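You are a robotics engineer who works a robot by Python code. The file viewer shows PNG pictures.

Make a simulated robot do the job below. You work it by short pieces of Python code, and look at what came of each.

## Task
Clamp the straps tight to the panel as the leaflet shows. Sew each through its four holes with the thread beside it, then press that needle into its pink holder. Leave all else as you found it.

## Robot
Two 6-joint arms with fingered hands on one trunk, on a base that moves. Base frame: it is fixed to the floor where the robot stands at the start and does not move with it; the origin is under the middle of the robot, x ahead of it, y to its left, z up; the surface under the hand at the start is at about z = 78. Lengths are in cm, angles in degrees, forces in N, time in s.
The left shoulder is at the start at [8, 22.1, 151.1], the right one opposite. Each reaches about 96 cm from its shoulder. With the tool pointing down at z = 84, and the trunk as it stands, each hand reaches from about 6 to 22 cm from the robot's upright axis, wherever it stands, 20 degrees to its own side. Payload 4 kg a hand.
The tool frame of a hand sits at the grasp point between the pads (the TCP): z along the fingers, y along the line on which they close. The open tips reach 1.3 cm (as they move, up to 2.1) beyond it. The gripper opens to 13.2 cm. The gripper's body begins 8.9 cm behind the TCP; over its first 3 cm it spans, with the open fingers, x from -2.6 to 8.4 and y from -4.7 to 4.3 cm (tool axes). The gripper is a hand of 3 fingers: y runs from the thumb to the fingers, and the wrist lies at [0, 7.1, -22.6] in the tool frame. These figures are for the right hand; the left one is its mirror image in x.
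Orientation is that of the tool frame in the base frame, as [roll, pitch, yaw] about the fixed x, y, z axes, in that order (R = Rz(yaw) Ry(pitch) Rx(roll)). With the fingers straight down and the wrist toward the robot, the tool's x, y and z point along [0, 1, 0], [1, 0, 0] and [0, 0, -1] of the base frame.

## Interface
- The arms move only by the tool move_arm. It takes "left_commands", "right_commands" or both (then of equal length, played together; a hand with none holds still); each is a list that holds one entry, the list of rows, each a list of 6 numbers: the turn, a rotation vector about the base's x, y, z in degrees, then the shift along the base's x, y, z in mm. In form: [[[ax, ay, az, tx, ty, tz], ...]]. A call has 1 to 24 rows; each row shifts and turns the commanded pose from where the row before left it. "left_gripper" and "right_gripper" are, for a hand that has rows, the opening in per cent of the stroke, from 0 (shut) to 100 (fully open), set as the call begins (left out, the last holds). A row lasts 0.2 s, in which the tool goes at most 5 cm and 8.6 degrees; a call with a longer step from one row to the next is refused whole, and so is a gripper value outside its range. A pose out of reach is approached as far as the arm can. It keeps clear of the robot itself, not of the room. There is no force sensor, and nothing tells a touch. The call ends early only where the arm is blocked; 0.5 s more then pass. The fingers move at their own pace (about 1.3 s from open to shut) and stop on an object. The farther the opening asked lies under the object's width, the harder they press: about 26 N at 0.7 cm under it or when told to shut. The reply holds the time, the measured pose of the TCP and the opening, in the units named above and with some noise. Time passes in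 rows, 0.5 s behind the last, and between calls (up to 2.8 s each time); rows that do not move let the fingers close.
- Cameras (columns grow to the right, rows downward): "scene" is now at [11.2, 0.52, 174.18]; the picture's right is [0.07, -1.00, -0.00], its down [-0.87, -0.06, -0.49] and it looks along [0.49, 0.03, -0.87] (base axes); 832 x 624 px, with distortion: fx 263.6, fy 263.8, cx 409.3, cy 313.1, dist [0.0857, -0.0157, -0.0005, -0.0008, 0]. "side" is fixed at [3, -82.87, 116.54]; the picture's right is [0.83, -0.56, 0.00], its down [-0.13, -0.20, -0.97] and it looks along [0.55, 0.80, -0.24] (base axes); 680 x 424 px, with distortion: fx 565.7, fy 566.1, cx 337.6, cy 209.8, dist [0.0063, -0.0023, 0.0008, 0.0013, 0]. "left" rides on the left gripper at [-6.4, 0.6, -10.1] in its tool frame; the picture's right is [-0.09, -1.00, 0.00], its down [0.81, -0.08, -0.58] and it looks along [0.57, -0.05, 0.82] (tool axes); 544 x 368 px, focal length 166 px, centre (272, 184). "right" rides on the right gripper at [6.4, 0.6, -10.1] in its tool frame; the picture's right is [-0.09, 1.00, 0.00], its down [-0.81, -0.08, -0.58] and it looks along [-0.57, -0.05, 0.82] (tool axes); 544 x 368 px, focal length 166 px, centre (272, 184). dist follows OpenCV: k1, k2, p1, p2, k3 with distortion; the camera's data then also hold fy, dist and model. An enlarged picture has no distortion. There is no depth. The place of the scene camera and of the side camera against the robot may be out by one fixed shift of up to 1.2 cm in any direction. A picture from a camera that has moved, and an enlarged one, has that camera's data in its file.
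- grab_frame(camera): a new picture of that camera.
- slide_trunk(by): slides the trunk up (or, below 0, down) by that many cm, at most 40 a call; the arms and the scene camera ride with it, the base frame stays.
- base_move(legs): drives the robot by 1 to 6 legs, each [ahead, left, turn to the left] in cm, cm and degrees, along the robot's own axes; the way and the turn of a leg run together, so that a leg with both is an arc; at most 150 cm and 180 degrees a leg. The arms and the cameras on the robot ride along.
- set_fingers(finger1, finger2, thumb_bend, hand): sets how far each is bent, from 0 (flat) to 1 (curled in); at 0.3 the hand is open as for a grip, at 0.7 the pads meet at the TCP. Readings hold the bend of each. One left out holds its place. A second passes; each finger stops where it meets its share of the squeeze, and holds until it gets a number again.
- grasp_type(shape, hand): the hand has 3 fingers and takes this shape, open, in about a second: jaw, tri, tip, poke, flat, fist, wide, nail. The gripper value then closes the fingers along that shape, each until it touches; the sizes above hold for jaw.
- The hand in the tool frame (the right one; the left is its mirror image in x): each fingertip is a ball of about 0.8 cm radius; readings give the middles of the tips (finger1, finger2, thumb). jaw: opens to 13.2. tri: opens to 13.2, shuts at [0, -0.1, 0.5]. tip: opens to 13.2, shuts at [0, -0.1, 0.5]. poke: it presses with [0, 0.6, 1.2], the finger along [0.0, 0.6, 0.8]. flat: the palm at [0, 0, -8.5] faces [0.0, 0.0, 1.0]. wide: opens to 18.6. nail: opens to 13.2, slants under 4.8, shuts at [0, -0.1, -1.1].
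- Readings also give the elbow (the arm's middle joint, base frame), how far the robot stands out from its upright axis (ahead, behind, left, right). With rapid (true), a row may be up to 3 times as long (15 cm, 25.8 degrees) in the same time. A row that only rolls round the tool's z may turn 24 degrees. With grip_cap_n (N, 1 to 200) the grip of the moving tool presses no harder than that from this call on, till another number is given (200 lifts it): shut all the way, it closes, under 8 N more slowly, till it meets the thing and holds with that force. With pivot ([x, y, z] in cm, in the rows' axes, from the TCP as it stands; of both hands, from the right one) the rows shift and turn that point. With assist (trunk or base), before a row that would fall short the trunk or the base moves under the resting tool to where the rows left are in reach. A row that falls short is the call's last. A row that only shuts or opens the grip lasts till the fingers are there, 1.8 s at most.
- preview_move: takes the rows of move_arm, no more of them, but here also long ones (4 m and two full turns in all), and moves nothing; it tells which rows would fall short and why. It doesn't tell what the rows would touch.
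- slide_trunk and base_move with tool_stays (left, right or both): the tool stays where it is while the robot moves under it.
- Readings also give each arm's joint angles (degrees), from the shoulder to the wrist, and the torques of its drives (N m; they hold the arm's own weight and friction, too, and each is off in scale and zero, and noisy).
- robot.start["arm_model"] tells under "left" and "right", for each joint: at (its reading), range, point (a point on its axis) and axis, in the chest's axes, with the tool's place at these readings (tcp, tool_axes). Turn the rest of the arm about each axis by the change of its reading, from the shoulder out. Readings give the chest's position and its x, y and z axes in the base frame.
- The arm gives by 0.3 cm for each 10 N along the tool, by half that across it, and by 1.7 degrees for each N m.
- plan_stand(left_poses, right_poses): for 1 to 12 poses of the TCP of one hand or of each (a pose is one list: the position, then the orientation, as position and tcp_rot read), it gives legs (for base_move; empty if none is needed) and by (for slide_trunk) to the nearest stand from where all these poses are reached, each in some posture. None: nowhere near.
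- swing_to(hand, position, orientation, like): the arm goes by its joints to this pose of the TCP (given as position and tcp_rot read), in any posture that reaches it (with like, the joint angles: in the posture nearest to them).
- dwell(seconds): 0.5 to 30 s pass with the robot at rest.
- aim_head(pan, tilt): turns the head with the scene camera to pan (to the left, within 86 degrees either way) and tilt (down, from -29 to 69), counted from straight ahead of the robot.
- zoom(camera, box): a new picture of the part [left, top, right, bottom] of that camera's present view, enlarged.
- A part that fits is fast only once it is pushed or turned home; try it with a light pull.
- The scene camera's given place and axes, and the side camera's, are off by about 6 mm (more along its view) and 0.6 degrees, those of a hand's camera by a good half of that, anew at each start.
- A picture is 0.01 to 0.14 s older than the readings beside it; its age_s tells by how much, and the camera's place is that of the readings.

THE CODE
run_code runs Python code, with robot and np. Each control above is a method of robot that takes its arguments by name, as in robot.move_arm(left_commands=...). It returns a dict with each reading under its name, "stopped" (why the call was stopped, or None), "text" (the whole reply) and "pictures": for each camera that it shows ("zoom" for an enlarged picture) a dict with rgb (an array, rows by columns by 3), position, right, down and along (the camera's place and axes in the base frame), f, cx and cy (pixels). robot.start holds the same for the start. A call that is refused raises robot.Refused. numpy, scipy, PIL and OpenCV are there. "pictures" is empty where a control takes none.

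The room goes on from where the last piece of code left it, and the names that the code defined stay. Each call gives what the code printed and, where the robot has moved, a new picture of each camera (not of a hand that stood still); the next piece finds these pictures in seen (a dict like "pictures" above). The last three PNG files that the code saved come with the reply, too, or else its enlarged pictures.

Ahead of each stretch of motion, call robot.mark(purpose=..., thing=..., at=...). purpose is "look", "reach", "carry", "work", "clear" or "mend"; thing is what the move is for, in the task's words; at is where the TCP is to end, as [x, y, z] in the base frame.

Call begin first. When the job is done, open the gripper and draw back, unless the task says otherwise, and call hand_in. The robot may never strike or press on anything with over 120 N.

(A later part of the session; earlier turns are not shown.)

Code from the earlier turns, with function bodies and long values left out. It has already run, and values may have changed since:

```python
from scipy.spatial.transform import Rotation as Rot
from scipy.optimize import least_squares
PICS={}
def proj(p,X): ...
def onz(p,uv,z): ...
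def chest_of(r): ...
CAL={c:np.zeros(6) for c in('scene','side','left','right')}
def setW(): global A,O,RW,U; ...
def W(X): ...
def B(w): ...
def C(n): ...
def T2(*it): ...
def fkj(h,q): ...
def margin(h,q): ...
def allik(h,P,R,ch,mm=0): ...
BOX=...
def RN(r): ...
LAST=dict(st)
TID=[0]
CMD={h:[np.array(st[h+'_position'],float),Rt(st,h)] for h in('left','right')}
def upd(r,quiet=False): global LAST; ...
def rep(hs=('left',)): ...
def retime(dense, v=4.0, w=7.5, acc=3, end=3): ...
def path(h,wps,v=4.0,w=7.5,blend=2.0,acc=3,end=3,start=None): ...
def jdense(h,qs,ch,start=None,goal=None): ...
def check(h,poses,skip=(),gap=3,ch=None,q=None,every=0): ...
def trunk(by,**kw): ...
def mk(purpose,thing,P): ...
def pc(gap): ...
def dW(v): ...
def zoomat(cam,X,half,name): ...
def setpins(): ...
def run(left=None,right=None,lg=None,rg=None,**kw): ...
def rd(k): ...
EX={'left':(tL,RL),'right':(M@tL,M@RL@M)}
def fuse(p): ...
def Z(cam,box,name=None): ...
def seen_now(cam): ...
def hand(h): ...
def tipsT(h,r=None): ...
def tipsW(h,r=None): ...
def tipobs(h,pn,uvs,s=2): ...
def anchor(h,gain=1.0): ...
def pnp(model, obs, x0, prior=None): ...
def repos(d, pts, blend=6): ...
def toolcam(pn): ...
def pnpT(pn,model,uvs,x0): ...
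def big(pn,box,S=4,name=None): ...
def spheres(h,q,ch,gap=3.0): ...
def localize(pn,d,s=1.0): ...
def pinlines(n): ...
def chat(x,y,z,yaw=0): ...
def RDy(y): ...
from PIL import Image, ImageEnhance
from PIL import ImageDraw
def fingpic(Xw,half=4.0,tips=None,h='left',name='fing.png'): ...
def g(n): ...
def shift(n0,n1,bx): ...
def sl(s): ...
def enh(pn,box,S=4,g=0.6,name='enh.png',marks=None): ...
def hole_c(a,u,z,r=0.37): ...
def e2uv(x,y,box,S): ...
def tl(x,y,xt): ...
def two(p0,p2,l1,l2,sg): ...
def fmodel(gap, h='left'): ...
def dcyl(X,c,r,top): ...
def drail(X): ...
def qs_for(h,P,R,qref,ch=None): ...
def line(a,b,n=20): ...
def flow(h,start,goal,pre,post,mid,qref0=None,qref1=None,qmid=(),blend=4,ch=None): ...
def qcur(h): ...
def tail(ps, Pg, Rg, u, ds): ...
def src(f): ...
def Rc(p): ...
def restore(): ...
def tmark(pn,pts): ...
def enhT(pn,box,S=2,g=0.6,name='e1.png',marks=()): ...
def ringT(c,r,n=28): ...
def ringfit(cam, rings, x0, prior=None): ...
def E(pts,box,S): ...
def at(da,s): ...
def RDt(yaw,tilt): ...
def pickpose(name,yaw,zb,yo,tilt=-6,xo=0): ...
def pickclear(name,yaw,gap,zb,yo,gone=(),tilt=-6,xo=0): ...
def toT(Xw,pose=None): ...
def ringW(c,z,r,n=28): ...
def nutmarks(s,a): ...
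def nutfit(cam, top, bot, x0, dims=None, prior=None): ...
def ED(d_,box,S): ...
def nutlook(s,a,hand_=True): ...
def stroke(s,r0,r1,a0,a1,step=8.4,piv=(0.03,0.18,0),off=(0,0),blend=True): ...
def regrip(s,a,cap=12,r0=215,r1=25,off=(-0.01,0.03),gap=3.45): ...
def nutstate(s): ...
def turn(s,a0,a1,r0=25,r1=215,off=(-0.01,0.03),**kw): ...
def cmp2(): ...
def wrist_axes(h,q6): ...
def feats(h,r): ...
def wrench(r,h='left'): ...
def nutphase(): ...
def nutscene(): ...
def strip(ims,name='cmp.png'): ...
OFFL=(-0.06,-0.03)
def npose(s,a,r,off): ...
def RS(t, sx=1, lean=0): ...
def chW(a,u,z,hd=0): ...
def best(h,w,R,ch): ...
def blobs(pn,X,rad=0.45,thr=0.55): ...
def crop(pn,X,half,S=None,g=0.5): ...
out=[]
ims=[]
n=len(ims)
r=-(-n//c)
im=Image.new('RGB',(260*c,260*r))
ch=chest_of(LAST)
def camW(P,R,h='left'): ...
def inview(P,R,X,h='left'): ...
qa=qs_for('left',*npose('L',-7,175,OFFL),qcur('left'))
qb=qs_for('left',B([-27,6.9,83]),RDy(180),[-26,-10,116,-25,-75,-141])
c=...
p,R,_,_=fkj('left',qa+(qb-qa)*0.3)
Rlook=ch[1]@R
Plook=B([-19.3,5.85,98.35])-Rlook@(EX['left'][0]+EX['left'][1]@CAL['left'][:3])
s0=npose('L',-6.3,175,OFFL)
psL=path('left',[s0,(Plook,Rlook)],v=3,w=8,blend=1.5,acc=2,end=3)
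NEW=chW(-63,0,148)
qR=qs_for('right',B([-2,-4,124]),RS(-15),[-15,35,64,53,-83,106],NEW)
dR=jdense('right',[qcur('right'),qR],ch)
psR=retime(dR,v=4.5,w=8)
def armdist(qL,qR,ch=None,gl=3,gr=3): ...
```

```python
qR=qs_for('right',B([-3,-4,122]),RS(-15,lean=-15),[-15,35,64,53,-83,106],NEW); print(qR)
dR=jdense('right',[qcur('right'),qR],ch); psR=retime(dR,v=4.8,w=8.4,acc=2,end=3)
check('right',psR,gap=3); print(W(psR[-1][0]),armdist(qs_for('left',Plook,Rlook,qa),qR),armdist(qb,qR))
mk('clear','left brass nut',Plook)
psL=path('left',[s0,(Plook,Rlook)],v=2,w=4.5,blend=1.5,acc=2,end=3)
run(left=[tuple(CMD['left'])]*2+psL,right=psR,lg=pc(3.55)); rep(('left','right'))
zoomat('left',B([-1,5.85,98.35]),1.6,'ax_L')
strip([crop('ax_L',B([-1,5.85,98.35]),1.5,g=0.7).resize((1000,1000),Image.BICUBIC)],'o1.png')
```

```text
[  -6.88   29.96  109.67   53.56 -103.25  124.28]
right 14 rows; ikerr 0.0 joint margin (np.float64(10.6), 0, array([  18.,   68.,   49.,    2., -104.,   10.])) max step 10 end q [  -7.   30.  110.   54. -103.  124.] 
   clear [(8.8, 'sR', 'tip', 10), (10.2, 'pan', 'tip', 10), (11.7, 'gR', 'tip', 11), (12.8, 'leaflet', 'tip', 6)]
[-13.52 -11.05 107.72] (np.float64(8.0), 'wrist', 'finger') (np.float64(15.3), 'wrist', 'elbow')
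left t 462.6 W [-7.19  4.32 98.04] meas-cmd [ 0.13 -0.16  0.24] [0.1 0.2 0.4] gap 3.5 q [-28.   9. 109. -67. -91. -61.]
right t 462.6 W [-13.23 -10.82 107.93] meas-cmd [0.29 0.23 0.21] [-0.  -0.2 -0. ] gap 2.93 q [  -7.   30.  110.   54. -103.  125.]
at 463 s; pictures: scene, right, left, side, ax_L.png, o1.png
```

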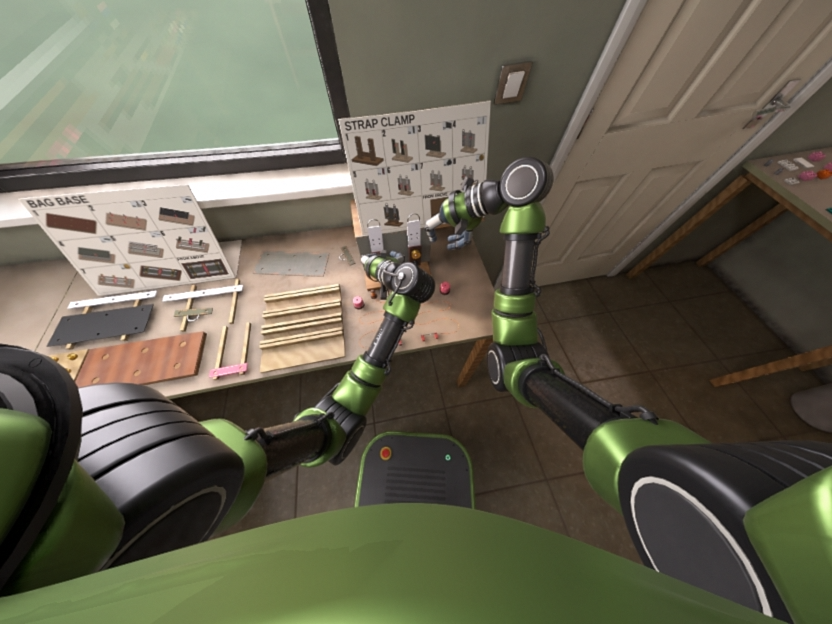

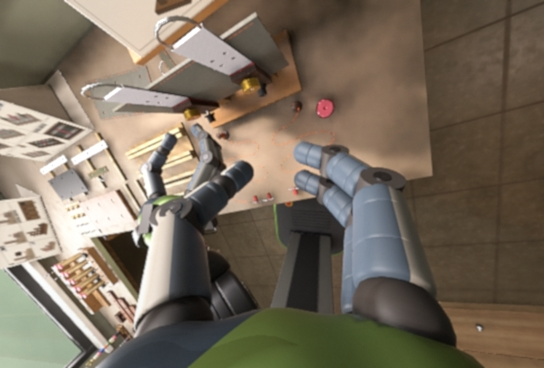

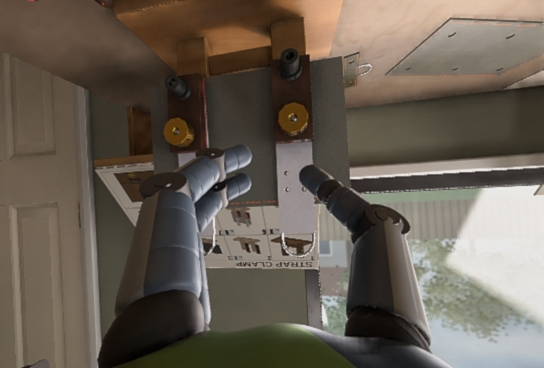

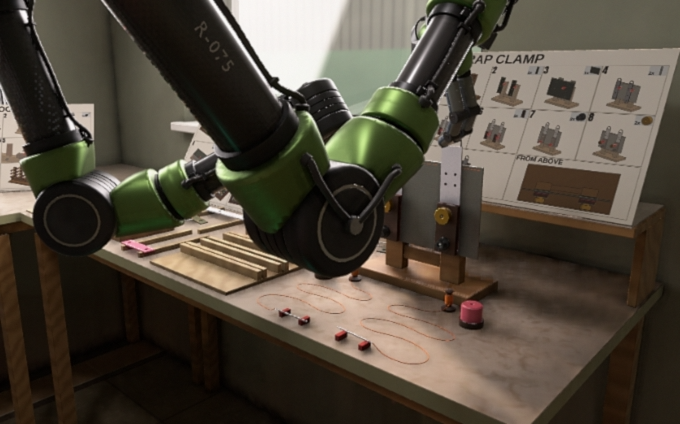

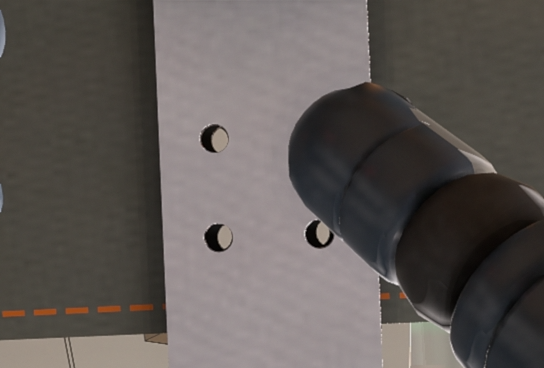

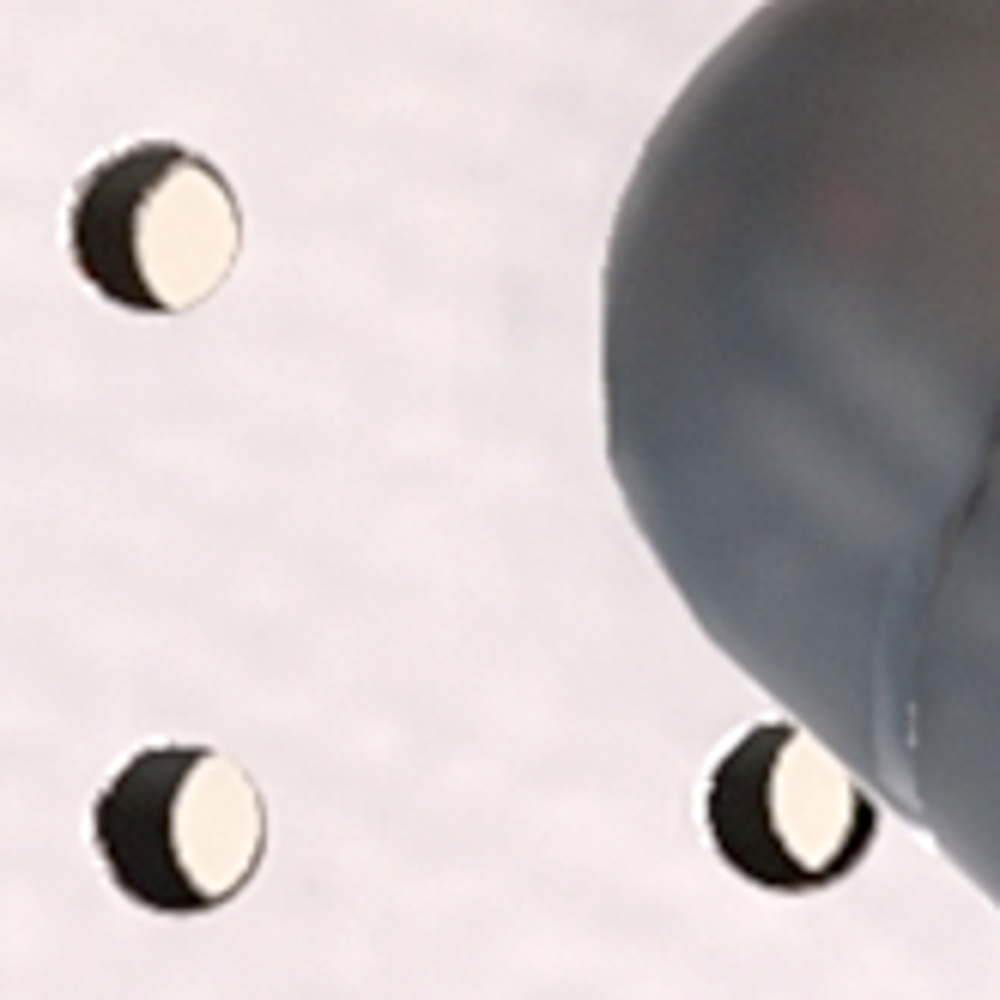

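```python
HOLE={('L','uo'):np.array([6.73,99.27]),('L','lo'):np.array([6.76,97.47]),('L','ui'):np.array([4.94,99.23]),('L','li'):np.array([4.96,97.43]),
      ('R','ui'):np.array([-4.91,99.24]),('R','li'):np.array([-4.95,97.44]),('R','uo'):np.array([-6.71,99.28]),('R','lo'):np.array([-6.75,97.48])}
Rp=RDy(180+0.55); print(RW.T@Rp)
Ph=B([-27.05,6.85,81.3])
d=flow('left',tuple(CMD['left']),(Ph,Rp),dW([-1,0,0]),dW([0,0,2.0]),[B([-20,6.5,92])],qref1=qb)
ps=retime(d,v=4.5,w=8.3,acc=2,end=4)
check('left',ps,gap=2,every=3)
print(min(armdist(qs_for('left',*p,qb),qcur('right')) for p in ps[::3]))
```

```text
[[ 0.01 -1.    0.  ]
 [-1.   -0.01  0.  ]
 [ 0.    0.   -1.  ]]
   0 [-8.9  4.6 97.6] [-28.   7. 111. -66. -91. -63.] [(4.9, 'nutL', 'tip'), (6.0, 'redL', 'tip')]
   3 [-14.4   5.5  94.9] [-27.   3. 119. -55. -91. -89.] [(8.7, 'nutL', 'tip'), (10.3, 'redL', 'tip')]
   6 [-19.8   6.4  91.7] [ -26.   -1.  124.  -43.  -90. -111.] [(11.8, 'table', 'tip'), (12.9, 'nutL', 'finger')]
   9 [-24.5   6.7  87.1] [ -26.   -5.  123.  -32.  -86. -130.] [(7.6, 'table', 'tip'), (13.1, 'holdL', 'tip')]
   12 [-27.1   6.9  82.4] [ -26.   -9.  119.  -25.  -79. -142.] [(3.1, 'table', 'tip'), (13.0, 'holdL', 'finger')]
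left 14 rows; ikerr 0.0 joint margin (np.float64(22.8), 7, array([ -26.,   -3.,  124.,  -40.,  -89., -118.])) max step 9 end q [ -26.   -9.  118.  -25.  -78. -141.] 
   clear [(2.0, 'table', 'tip', 13), (4.9, 'nutL', 'tip', 0), (6.0, 'redL', 'tip', 0), (6.1, 'sL', 'tip', 0)]
(np.float64(9.1), 'wrist', 'finger')
at 463 s; pictures: none, as the robot has not moved
```

```python
mk('reach','left needle',B([-27.05,6.85,79.55]))
run(left=ps,lg=pc(1.6)); rep(); print(LAST['left_fingertips'])
Z('left',[207,100,337,188+40],'p_l'); zoomat('side',B([-27,6,80]),2.6,'p_s')
```

```text
left t 466.0 W [-26.94   6.74  81.6 ] meas-cmd [ 0.11 -0.11  0.3 ] [ 0.5 -0.3  0.2] gap 1.64 q [ -27.   -9.  119.  -26.  -78. -141.]
[[-1.19, 1.58, 0.68], [1.22, 1.46, 0.49], [-0.03, -1.7, 0.4]]
at 466 s; pictures: scene, left, side, p_l.png, p_s.png
```

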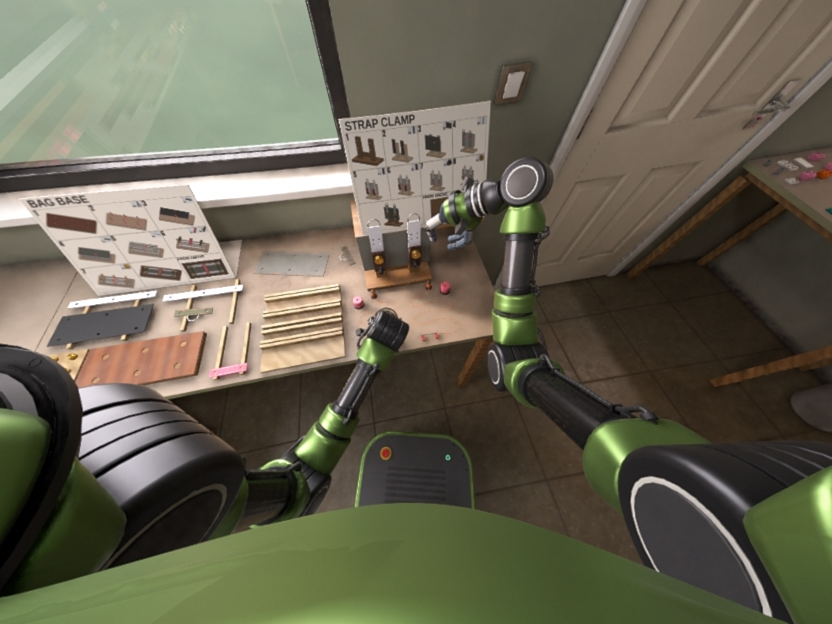

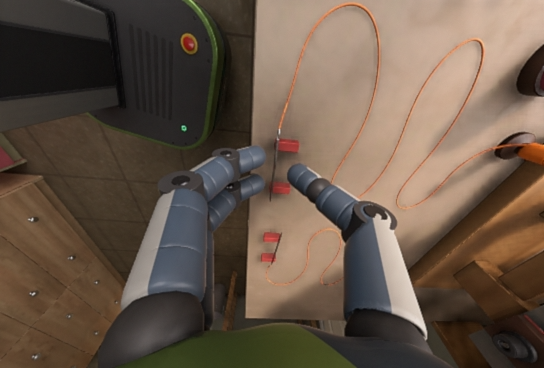

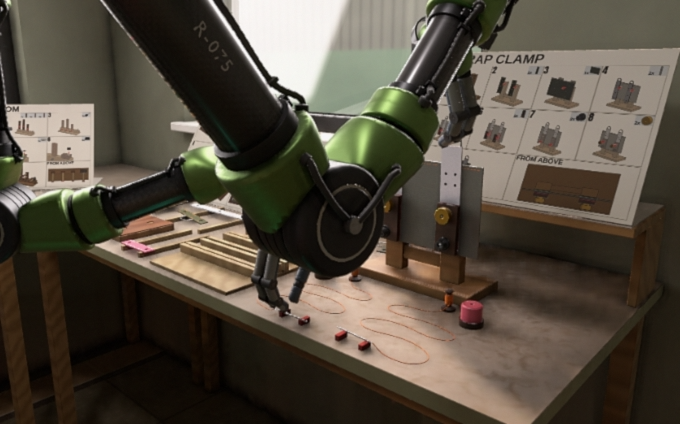

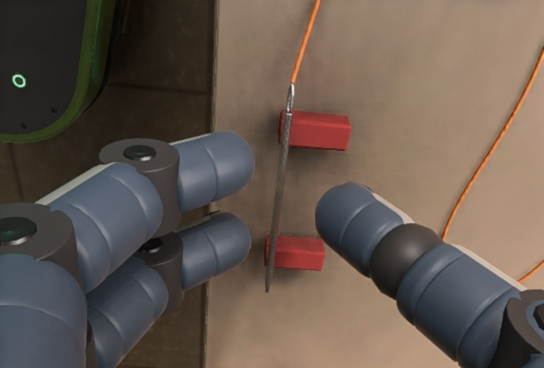

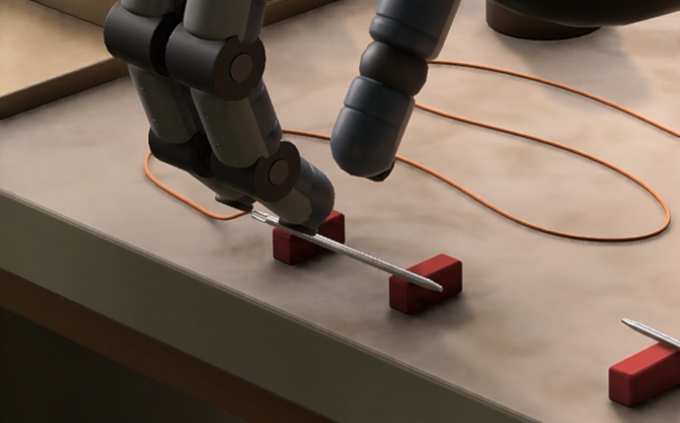

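```python
Z('left',[232,118,322,179+28],'p_l2')
Pm,Rm=hand('left'); print('hand',W(Pm),'cmd',W(CMD['left'][0]))
pts={'eye':(292,84),'tip':(267,292),'b2 far-top-u+':(347,116),'b2 near':(281,110)}
for k,uv in pts.items(): print(k,W(onz(C('p_l'),uv,79.0 if k in('eye','tip') else 78.86)))
def ring(c,r,p,n=24):
    d=c-p['position'];d/=np.linalg.norm(d);e1=np.cross(d,[0.3,0.2,1]);e1/=np.linalg.norm(e1);e2=np.cross(d,e1)
    return np.array([c+r*(np.cos(t)*e1+np.sin(t)*e2) for t in np.linspace(0,2*np.pi,n,endpoint=False)])
g=LAST['left_finger_gap']
def ballsT(g): return np.array([[1.2,g/2+0.8,0.5],[-1.2,g/2+0.8,0.5],[0,-g/2-0.9,0.4]])
bl=Pm+ballsT(g)@Rm.T
blk=np.array([B([a,u,78.86]) for a in(-27.2,-25.2) for u in(3.3,4.05,7.7,8.47)]+[B([-27.08,9.45,79]),B([-27.01,2.27,79])])
enh('p_l2',[100,0,460,368],3,g=0.8,name='o1.png',marks=[ring(b,0.85,C('p_l2')) for b in bl]+[blk])
enh('p_s',[200,90,480,330],4,g=0.7,name='o2.png',marks=[ring(b,0.85,C('p_s')) for b in bl]+[blk]);
```

```text
hand [-26.95   6.77  81.57] cmd [-27.05   6.85  81.3 ]
eye [-26.99   9.44  79.  ]
tip [-26.9    2.17  79.  ]
b2 far-top-u+ [-25.34   8.68  78.86]
b2 near [-27.19   8.66  78.86]
at 466 s; pictures: p_l2.png, o1.png, o2.png
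```

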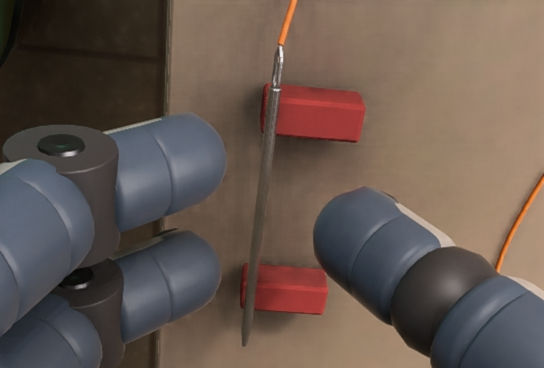

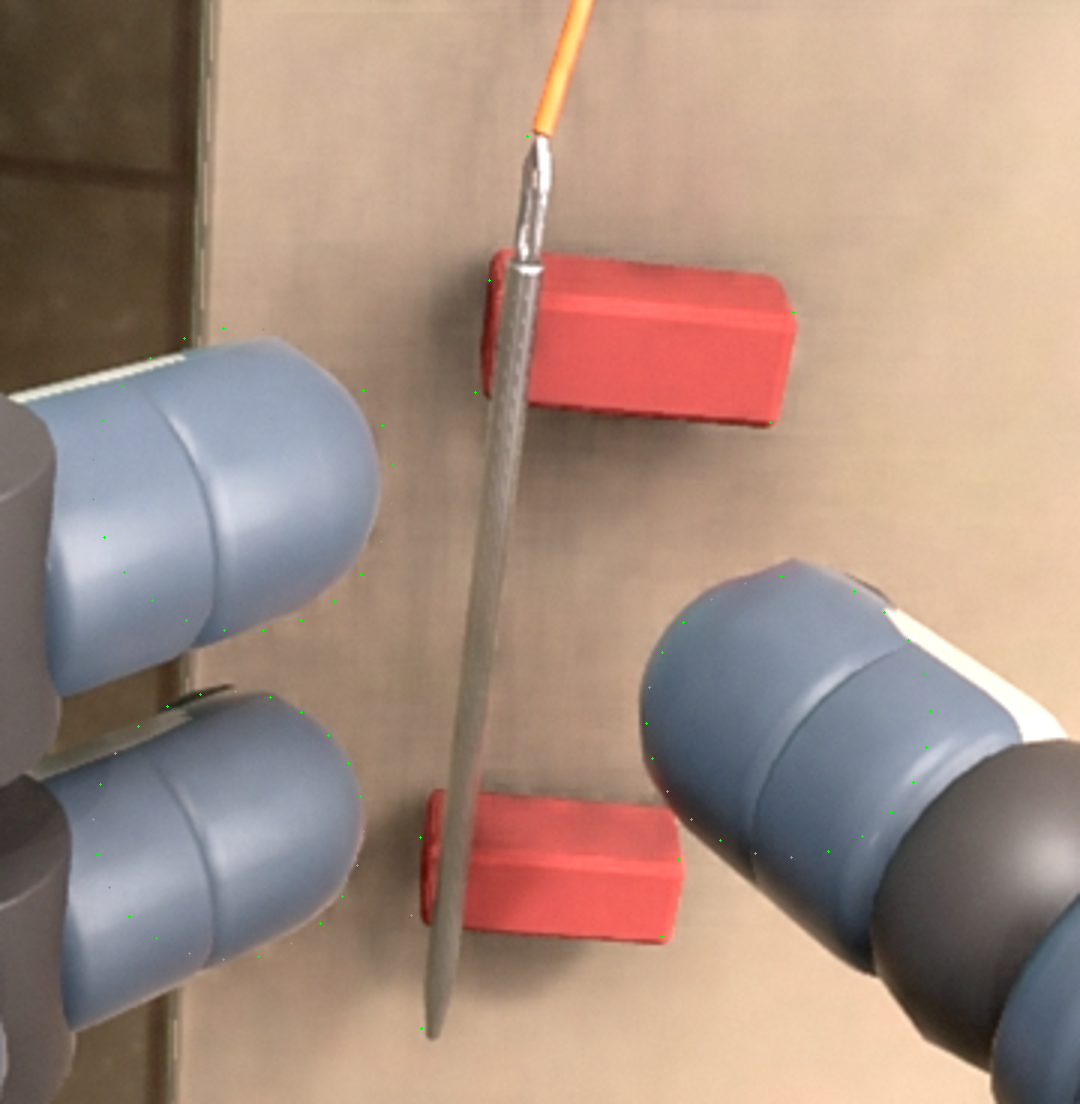

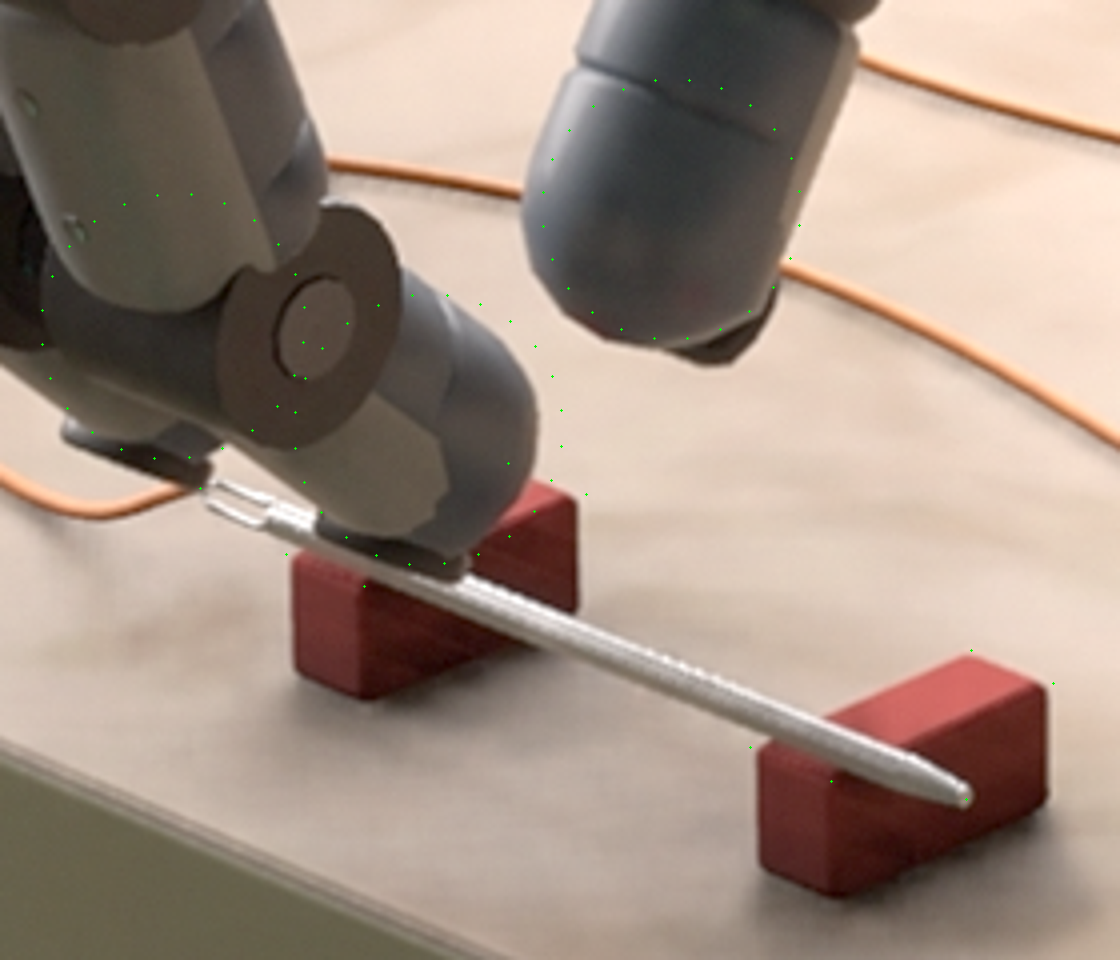

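```python
def shift(h,dw,fr=(0.4,0.75,0.93,1.0)):
    P,R=CMD[h]; return [(P+dW(dw)*f,R) for f in fr]
ps=shift('left',[0,0.02,-1.94])
run(left=ps); rep()
zoomat('side',B([-27,6,79.5]),2.0,'p_s0')
run(left=[ps[-1]],lg=0,grip_cap_n=5); rep(); print(LAST['left_fingertips'],LAST['left_bend'])
Z('left',[232,118,322,207],'p_l2'); zoomat('side',B([-27,6,79.5]),2.0,'p_s')
```

```text
left t 467.0 W [-26.92   6.92  79.71] meas-cmd [0.13 0.05 0.35] [ 0.5 -0.3  0.3] gap 1.64 q [ -27.  -10.  116.  -27.  -75. -139.]
left t 468.2 W [-26.91   6.91  79.7 ] meas-cmd [0.14 0.04 0.34] [ 0.4 -0.3  0.3] gap 0.01 q [ -27.  -10.  116.  -27.  -75. -139.]
[[-1.21, 0.79, 0.61], [1.25, 0.62, 0.59], [-0.03, -0.9, 0.38]] [0.7, 0.71, 0.7]
at 468 s; pictures: scene, left, side, p_s0.png, p_l2.png, p_s.png
```

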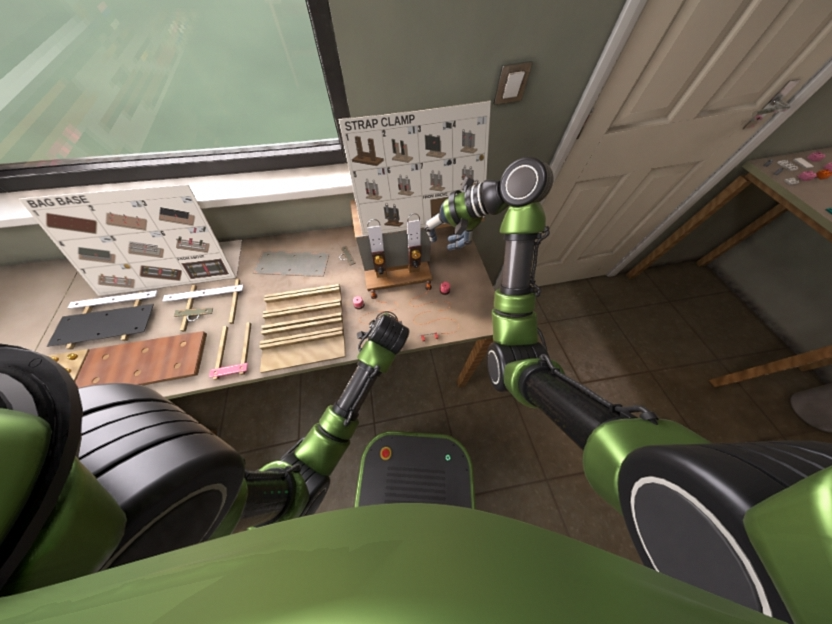

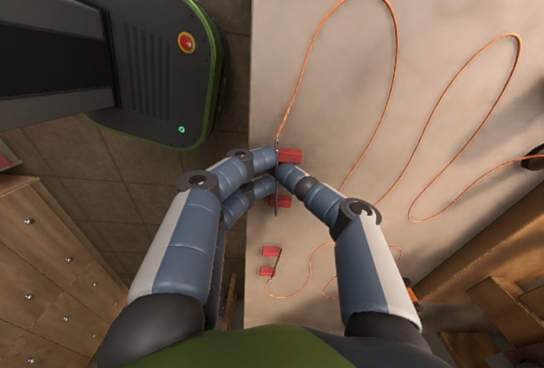

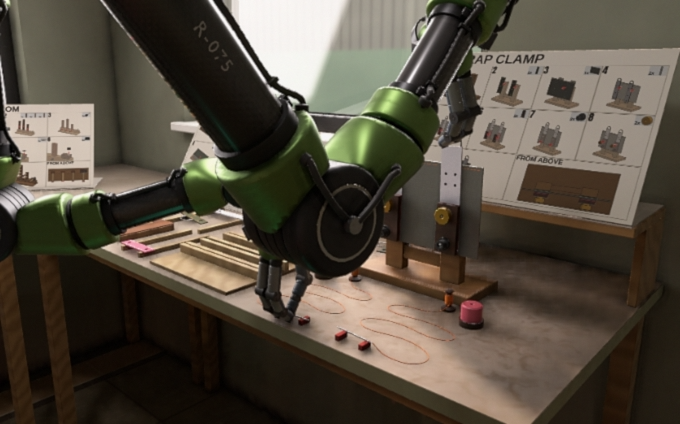

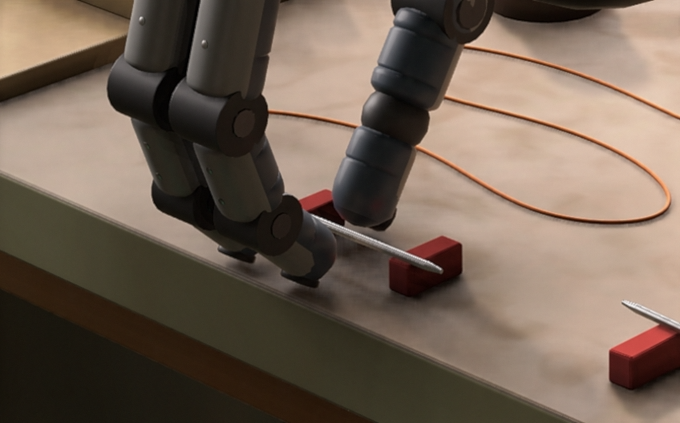

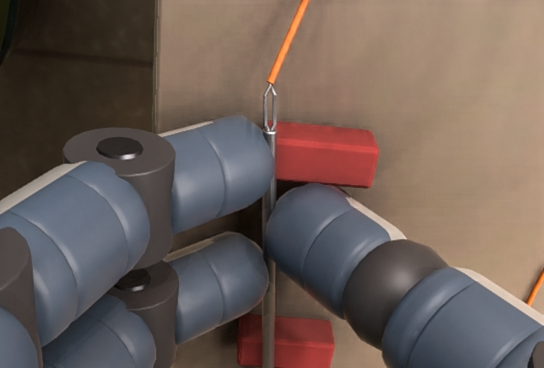

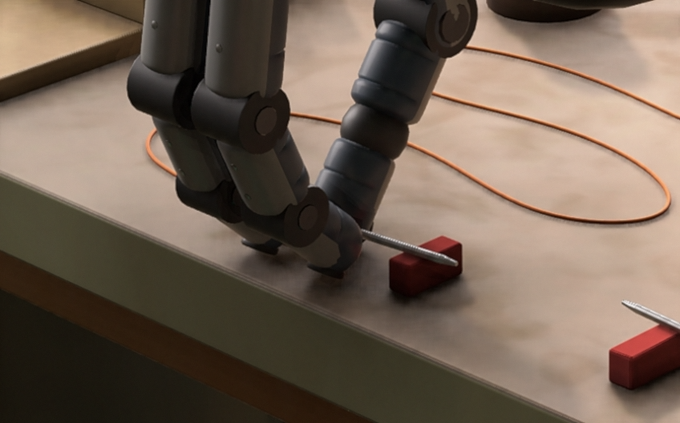

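```python
mk('carry','left needle',CMD['left'][0]+[0,0,3])
run(left=shift('left',[0,0,3.0],(0.12,0.35,0.62,0.85,1.0))); rep(); print(LAST['left_fingertips'],LAST['left_bend'])
Z('left',[222,122,332,228],'p_l2'); zoomat('side',B([-27,6,82]),2.0,'p_s')
```

```text
left t 469.8 W [-26.94   6.93  82.52] meas-cmd [0.11 0.06 0.16] [ 0.4 -0.5  0.3] gap 0.01 q [ -27.   -9.  120.  -26.  -80. -141.]
[[-1.22, 0.59, 0.65], [1.25, 0.61, 0.51], [-0.03, -0.9, 0.38]] [0.71, 0.71, 0.69]
at 470 s; pictures: scene, left, side, p_l2.png, p_s.png
```

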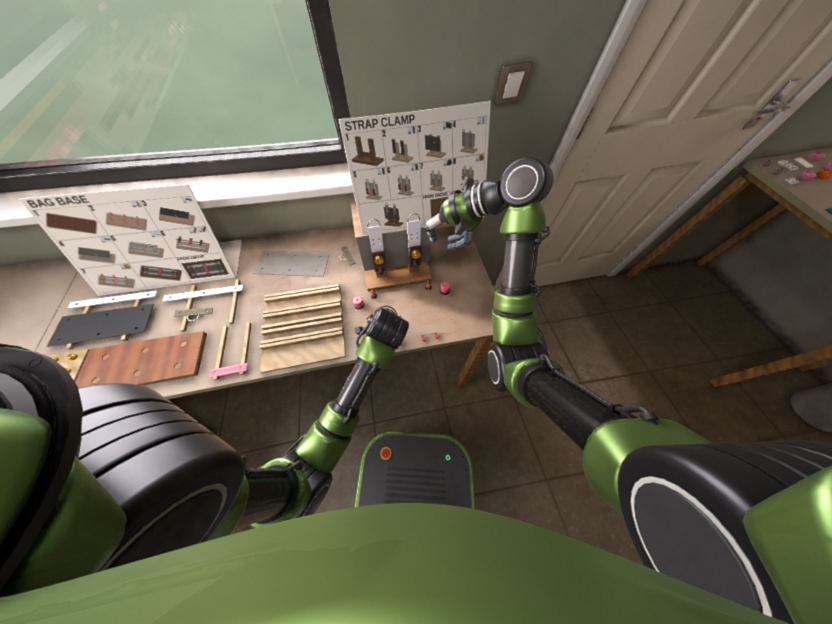

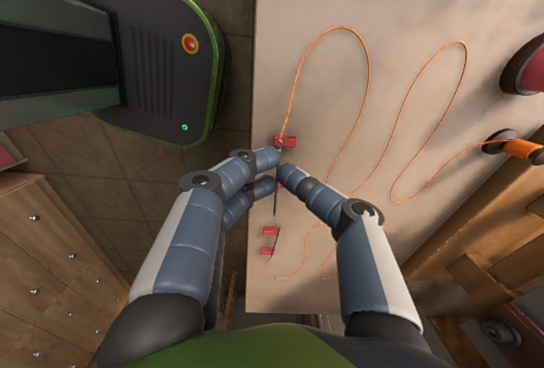

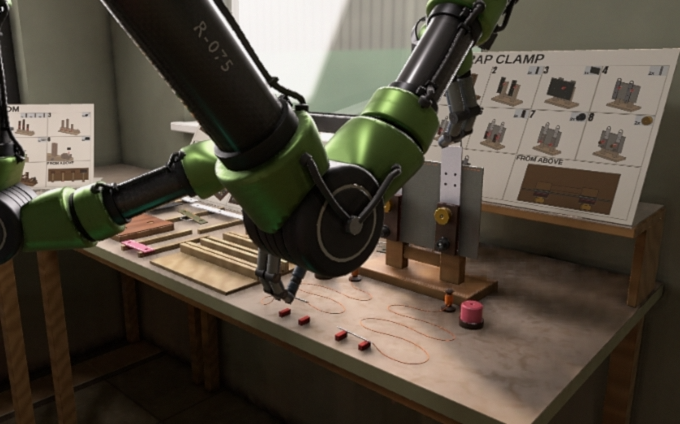

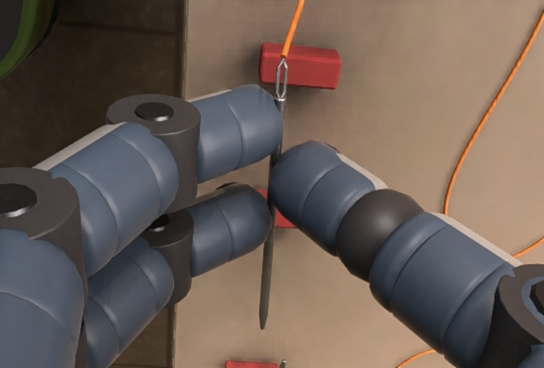

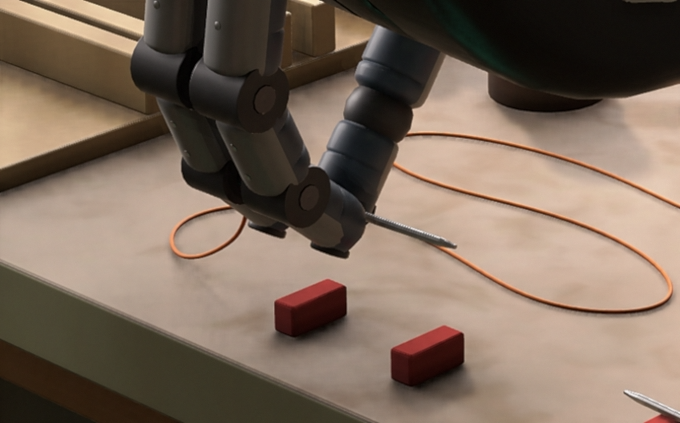

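```python
NL=7.2
SN={'eye':0.0,'sh':0.78,'tip':NL}
def nfit(obs,h=None,e0=None,d0=None,prior=None,sig_hand=0.06,quiet=False):
    """obs: (pic, what, uv[,sigma px]); what = 'eye','sh','tip', or 'on' (a point on the axis). Hand-camera pictures get a small common shift."""
    def model(x):
        d=d0+x[3]*e1+x[4]*e2; return e0+x[:3],d/np.linalg.norm(d)
    d0=d0/np.linalg.norm(d0); e1=np.cross(d0,[0.1,0.2,1] if abs(d0[2])<0.9 else [1,0,0]); e1/=np.linalg.norm(e1); e2=np.cross(d0,e1)
    cams={o[0]:C(o[0]) for o in obs}
    def f(x):
        e,d=model(x); r=[]
        for o in obs:
            pn,what,uv=o[:3]; s=o[3] if len(o)>3 else 1.0; p=cams[pn]
            off={'left':x[5:8],'right':x[8:11]}.get(p['cam'],np.zeros(3))
            if what=='on':
                a,b=proj(p,e+2*d-off),proj(p,e+5*d-off); t=(b-a)/np.linalg.norm(b-a); r.append((t[0]*(uv[1]-a[1])-t[1]*(uv[0]-a[0]))/s)
            else: r+=list((proj(p,e+SN[what]*d-off)-uv)/s)
        r+=list(x[5:11]/sig_hand)+list(x[:3]/3)+list(x[3:5]/1.0)
        if prior: r+=list(prior(e,d,x))
        return np.array(r)
    r=least_squares(f,np.zeros(11)); e,d=model(r.x); cov=np.linalg.inv(r.jac.T@r.jac)
    if not quiet: print('eye',W(e),'tip',W(e+NL*d),'dir',RW.T@d,'hand offs',RW.T@r.x[5:8],RW.T@r.x[8:11],'res',r.fun[:-11-(len(prior(e,d,r.x)) if prior else 0)].round(1),'sd',np.sqrt(np.diag(cov))[:5])
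    out={'e':e,'d':d,'off':{'left':r.x[5:8],'right':r.x[8:11]}}
    if h:
        P,R=hand(h); P=P+out['off'][h]; out['eT']=R.T@(e-P); out['dT']=R.T@d
        if not quiet: print('  tool frame: eye',out['eT'],'tip',out['eT']+NL*out['dT'],'dir',out['dT'].round(3))
    return out
Pm,Rm=hand('left')
N=nfit([('p_l2','tip',(263,329)),('p_l2','eye',(284,57)),('p_l2','sh',(281,99)),('p_s','tip',(457,246)),('p_s','on',(375,217))],'left',Pm+Rm@[-2.6,0,0.5],Rm[:,0])
bl=Pm+np.array([[1.2,0.6,0.5],[-1.2,0.6,0.5],[0,-0.9,0.4]])@Rm.T+N['off']['left']
enh('p_s',[220,130,480,300],4,g=0.7,name='o2.png',marks=[ring(b,0.85,C('p_s')) for b in bl]+[np.array([N['e']+s*N['d'] for s in np.linspace(0,NL,19)])]);
```

```text
eye [-26.92   9.46  81.97] tip [-26.47   2.27  82.  ] dir [ 0.06 -1.    0.  ] hand offs [ 0.01 -0.05 -0.06] [0. 0. 0.] res [-0.1 -0.9  0.1  2.1  0.  -1.5 -0.  -1.2 -0.8] sd [0.04 0.05 0.07 0.   0.01]
  tool frame: eye [-2.63 -0.01  0.54] tip [ 4.56 -0.36  0.46] dir [ 1.   -0.05 -0.01]
at 470 s; pictures: o2.png
```

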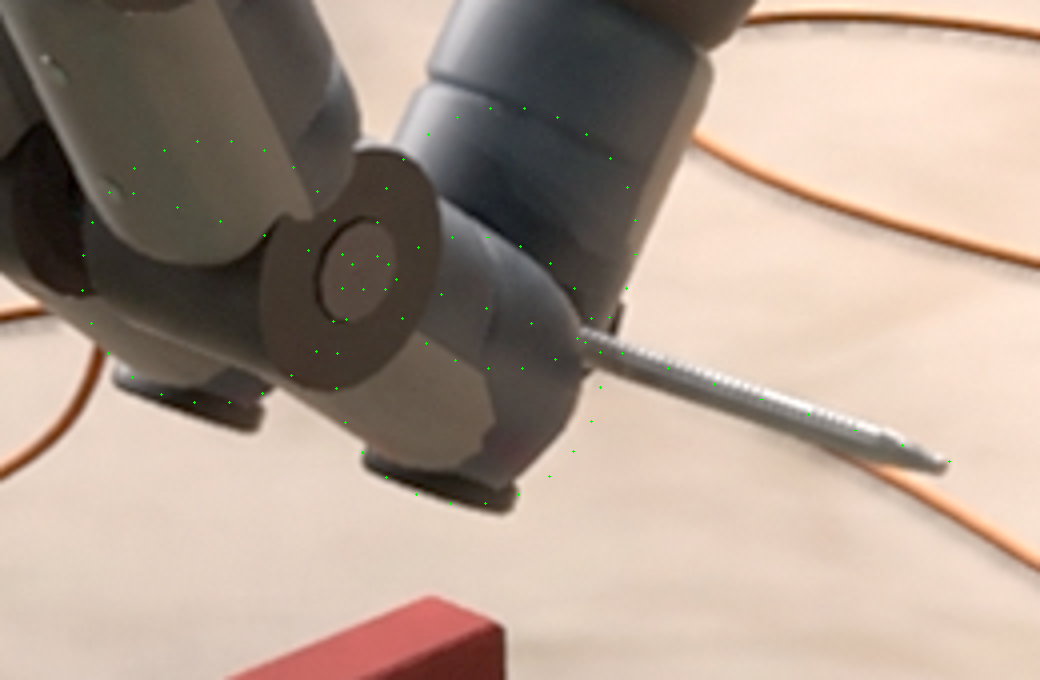

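```python
PICS['t_l']=seen_now('left'); PICS['t_h']=seen_now('scene')
print('estop',T2(('t_l',(190,43)),('t_h',(386,453))),'led',T2(('t_l',(182,127)),('t_h',(448,457))))
w,_=T2(('t_l',(182,127)),('t_h',(448,457))); print('front edge',onz(C('t_h'),(415,433),w[2]),LAST['robot x, y, heading'])
def b1(h,w,R,ch,qref):
    s=allik(h,B(w),R,ch)
    if not s: return None
    q=min(s,key=lambda q:np.abs(q-np.array(qref)).sum()); return round(float(margin(h,q))),q.round().astype(int).tolist()
for a,z in ((-62,146),(-62,150),(-65,146),(-65,150),(-67,150)):
    ch_=chW(a,0,z); print(a,z)
    for t in (45,60): print('  Lfront',t,b1('left',[-3.3,5,98.3],RS(t),ch_,[0,20,80,20,-100,-85]),b1('left',[-8,5,98.3],RS(t),ch_,[0,20,80,20,-100,-85]))
    print('  Rback',b1('right',[2.2,6.8,97.4],RS(-15),ch_,[-15,35,64,53,-83,106]),b1('right',[6.5,6.8,97.4],RS(-15),ch_,[-15,35,64,53,-83,106]),b1('right',[2.2,6.8,97.4],RS(-15,lean=12),ch_,[-15,35,64,53,-83,106]))
    print('  Lhold',best('left',[-9.25,15.5,84.5],RN(0),ch_),'Rpick',b1('right',[-27,-7,79.6],RDy(180),ch_,[-37,-19,105,28,-55,134]))
```

```text
estop (array([-53.43,  16.84,  25.23]), array([0.13, 0.13])) led (array([-59.81,  -9.06,  27.38]), array([0.18, 0.18]))
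front edge [ 22.96 -18.5   27.38] [-0.39, -19.95, 0.0]
-62 146
  Lfront 45 (9, [-7, 22, 85, 5, -106, -82]) (5, [-7, 15, 95, 5, -110, -81])
  Lfront 60 (14, [-1, 21, 81, 20, -101, -85]) (11, [-1, 13, 91, 21, -104, -84])
  Rback (34, [-16, 35, 61, 53, -81, 104]) (38, [-15, 45, 44, 54, -77, 97]) (30, [-15, 46, 40, 56, -85, 103])
  Lhold [(39, [1, -9, 61, 125, -54, -49]), (41, [1, -9, 61, -55, 53, 131])] Rpick (12, [-37, -19, 103, 152, 54, 47])
-62 150
  Lfront 45 (15, [-7, 21, 79, 5, -100, -82]) (12, [-7, 14, 90, 5, -103, -81])
  Lfront 60 (20, [-1, 21, 74, 20, -95, -87]) (17, [-1, 13, 85, 20, -98, -86])
  Rback (39, [-16, 35, 53, 54, -76, 98]) (29, [-15, 48, 31, 57, -71, 89]) (22, [-15, 51, 24, 58, -78, 93])
  Lhold [(34, [1, -2, 44, 130, -60, -59]), (42, [1, -2, 44, -50, 60, 121])] Rpick (15, [-37, -17, 95, 149, 48, 51])
-65 146
  Lfront 45 (11, [-6, 27, 77, 5, -104, -82]) (7, [-7, 20, 89, 5, -108, -81])
  Lfront 60 (17, [-1, 26, 73, 20, -98, -86]) (13, [-1, 18, 85, 20, -102, -84])
  Rback (37, [-15, 41, 50, 54, -78, 100]) (14, [-14, 59, 16, 58, -70, 85]) None
  Lhold [(39, [1, -4, 57, 125, -53, -49]), (41, [1, -4, 57, -55, 53, 131])] Rpick (10, [-33, -15, 100, 154, 53, 43])
-65 150
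  Lfront 45 (18, [-6, 26, 71, 5, -97, -83]) (14, [-7, 19, 83, 5, -101, -82])
  Lfront 60 (23, [-1, 26, 66, 20, -92, -88]) (19, [-1, 18, 79, 20, -96, -87])
  Rback (38, [-15, 43, 40, 56, -73, 93]) None None
  Lhold [(33, [1, 4, 37, 131, -61, -60]), (35, [1, 4, 37, -49, 61, 120])] Rpick (12, [-33, -13, 92, 152, 47, 47])
-67 150
  Lfront 45 (20, [-6, 30, 65, 5, -95, -83]) (15, [-7, 22, 78, 5, -100, -82])
  Lfront 60 (25, [-1, 30, 60, 20, -90, -89]) (21, [-1, 21, 74, 20, -94, -87])
  Rback (21, [-15, 52, 23, 58, -70, 86]) None None
  Lhold [(28, [1, 8, 30, 132, -62, -62]), (28, [1, 8, 30, -48, 62, 118])] Rpick (11, [-31, -11, 90, 153, 46, 44])
at 470 s; pictures: none, as the robot has not moved
```

```python
def goto(a,u,hd=13.79):
    x,y,h0=LAST['robot x, y, heading']; T=B([a,u,0]); th=np.radians(hd-h0); c,s=np.cos(np.radians(h0)),np.sin(np.radians(h0))
    d=np.array([[c,s],[-s,c]])@(T[:2]-[x,y])
    V=np.eye(2) if abs(th)<1e-6 else np.array([[np.sin(th)/th,-(1-np.cos(th))/th],[(1-np.cos(th))/th,np.sin(th)/th]])
    v=np.linalg.solve(V,d); return [float(v[0]),float(v[1]),float(np.degrees(th))]
def ride(legs):
    c0=chest_of(LAST); r=robot.base_move(legs=legs); c1=chest_of(r)
    y0,y1=LAST['robot x, y, heading'],r['robot x, y, heading']; Rz=Rot.from_euler('z',y1[2]-y0[2],degrees=True).as_matrix()
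    for h in CMD: CMD[h]=[np.r_[y1[:2],0]+Rz@(CMD[h][0]-np.r_[y0[:2],0]),Rz@CMD[h][1]]
    upd(r)
leg=goto(-61.3,0); print(leg)
mk('carry','left needle',B([-18.3,10.2,94.5]))
trunk(12); ride([leg]); rep(('left','right'))
print(LAST['robot x, y, heading'],W(LAST['chest position']),LAST['left_fingertips'])
```

```text
[10.874393021837662, -5.733913169565399, 13.79]
left t 474.0 W [-18.04  10.34  94.69] meas-cmd [-0.17 -0.19  0.33] [ 0.5 -0.3  0.4] gap 0.01 q [ -27.   -9.  120.  -26.  -80. -142.]
right t 474.0 W [ -0.64  -3.56 120.02] meas-cmd [-0.13  0.15  0.3 ] [-0.1 -0.1 -0. ] gap 2.93 q [  -7.   30.  110.   54. -104.  125.]
[11.31, -24.04, 13.6] [-61.05   0.43 145.76] [[-1.22, 0.59, 0.65], [1.25, 0.61, 0.51], [-0.03, -0.9, 0.38]]
at 474 s; pictures: scene, right, left, side
```

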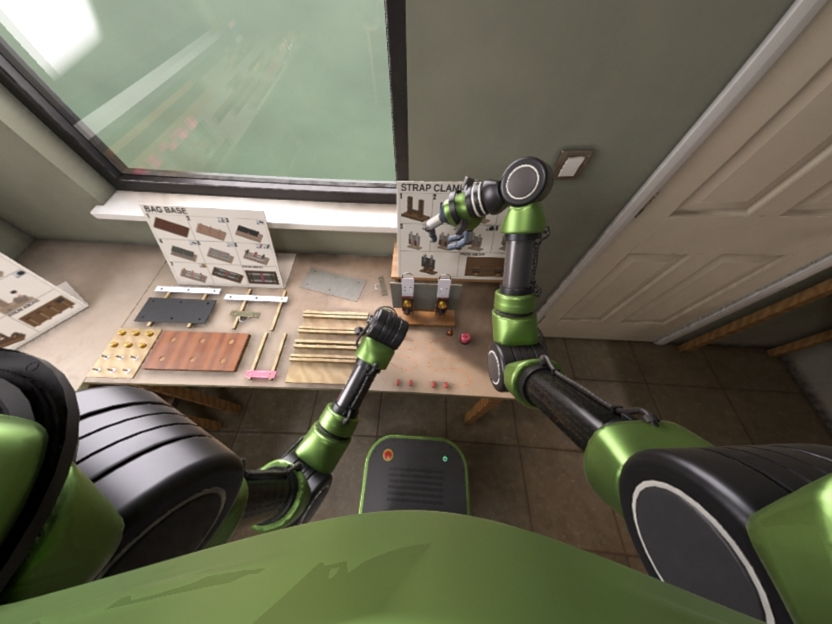

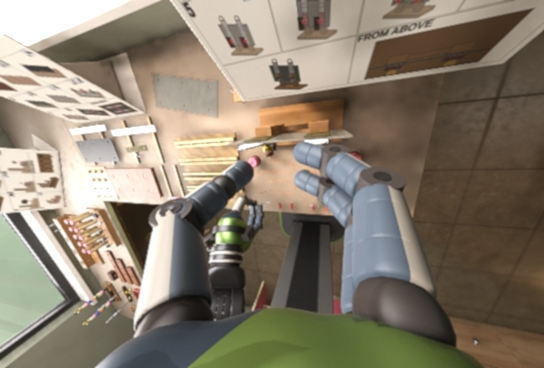

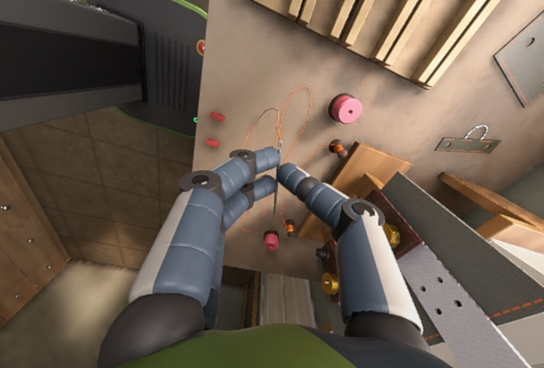

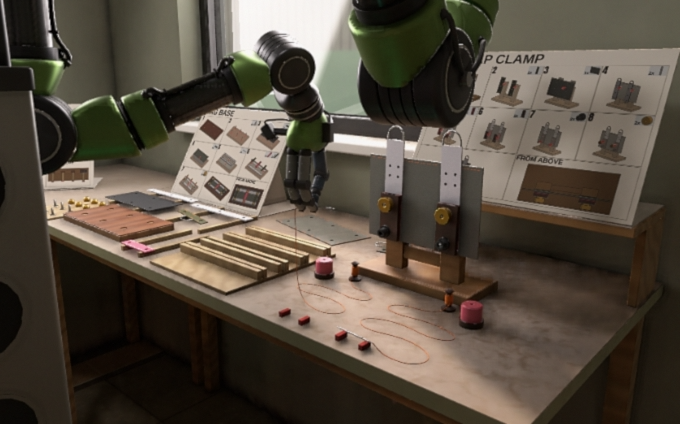

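```python
Pm,Rm=hand('left')
zoomat('side',Pm+[0,0,9],12,'m_s')
def grid(h,xs,zs,y=0): 
    P,R=hand(h); return np.array([P+R@[x,y,z] for x in xs for z in zs])
enh('m_s',[170,0,510,423],3,g=0.55,name='o1.png',marks=[grid('left',np.arange(-9,7.1,1),np.arange(-18,2,2),0.6)])
Z('right',[170,60,374,198],'m_r')
Pr,Rr=hand('right'); zoomat('scene',Pr+Rr@[0,0,-9],9,'m_h')
enh('m_h',[100,0,732,624],2,g=0.6,name='o2.png',marks=[grid('right',np.arange(-7,9.1,1),np.arange(-18,2,2),0.6)]); Image.open('m_r.png').save('o3.png')
```

```text
at 474 s; pictures: m_h.png, o2.png, o3.png
```

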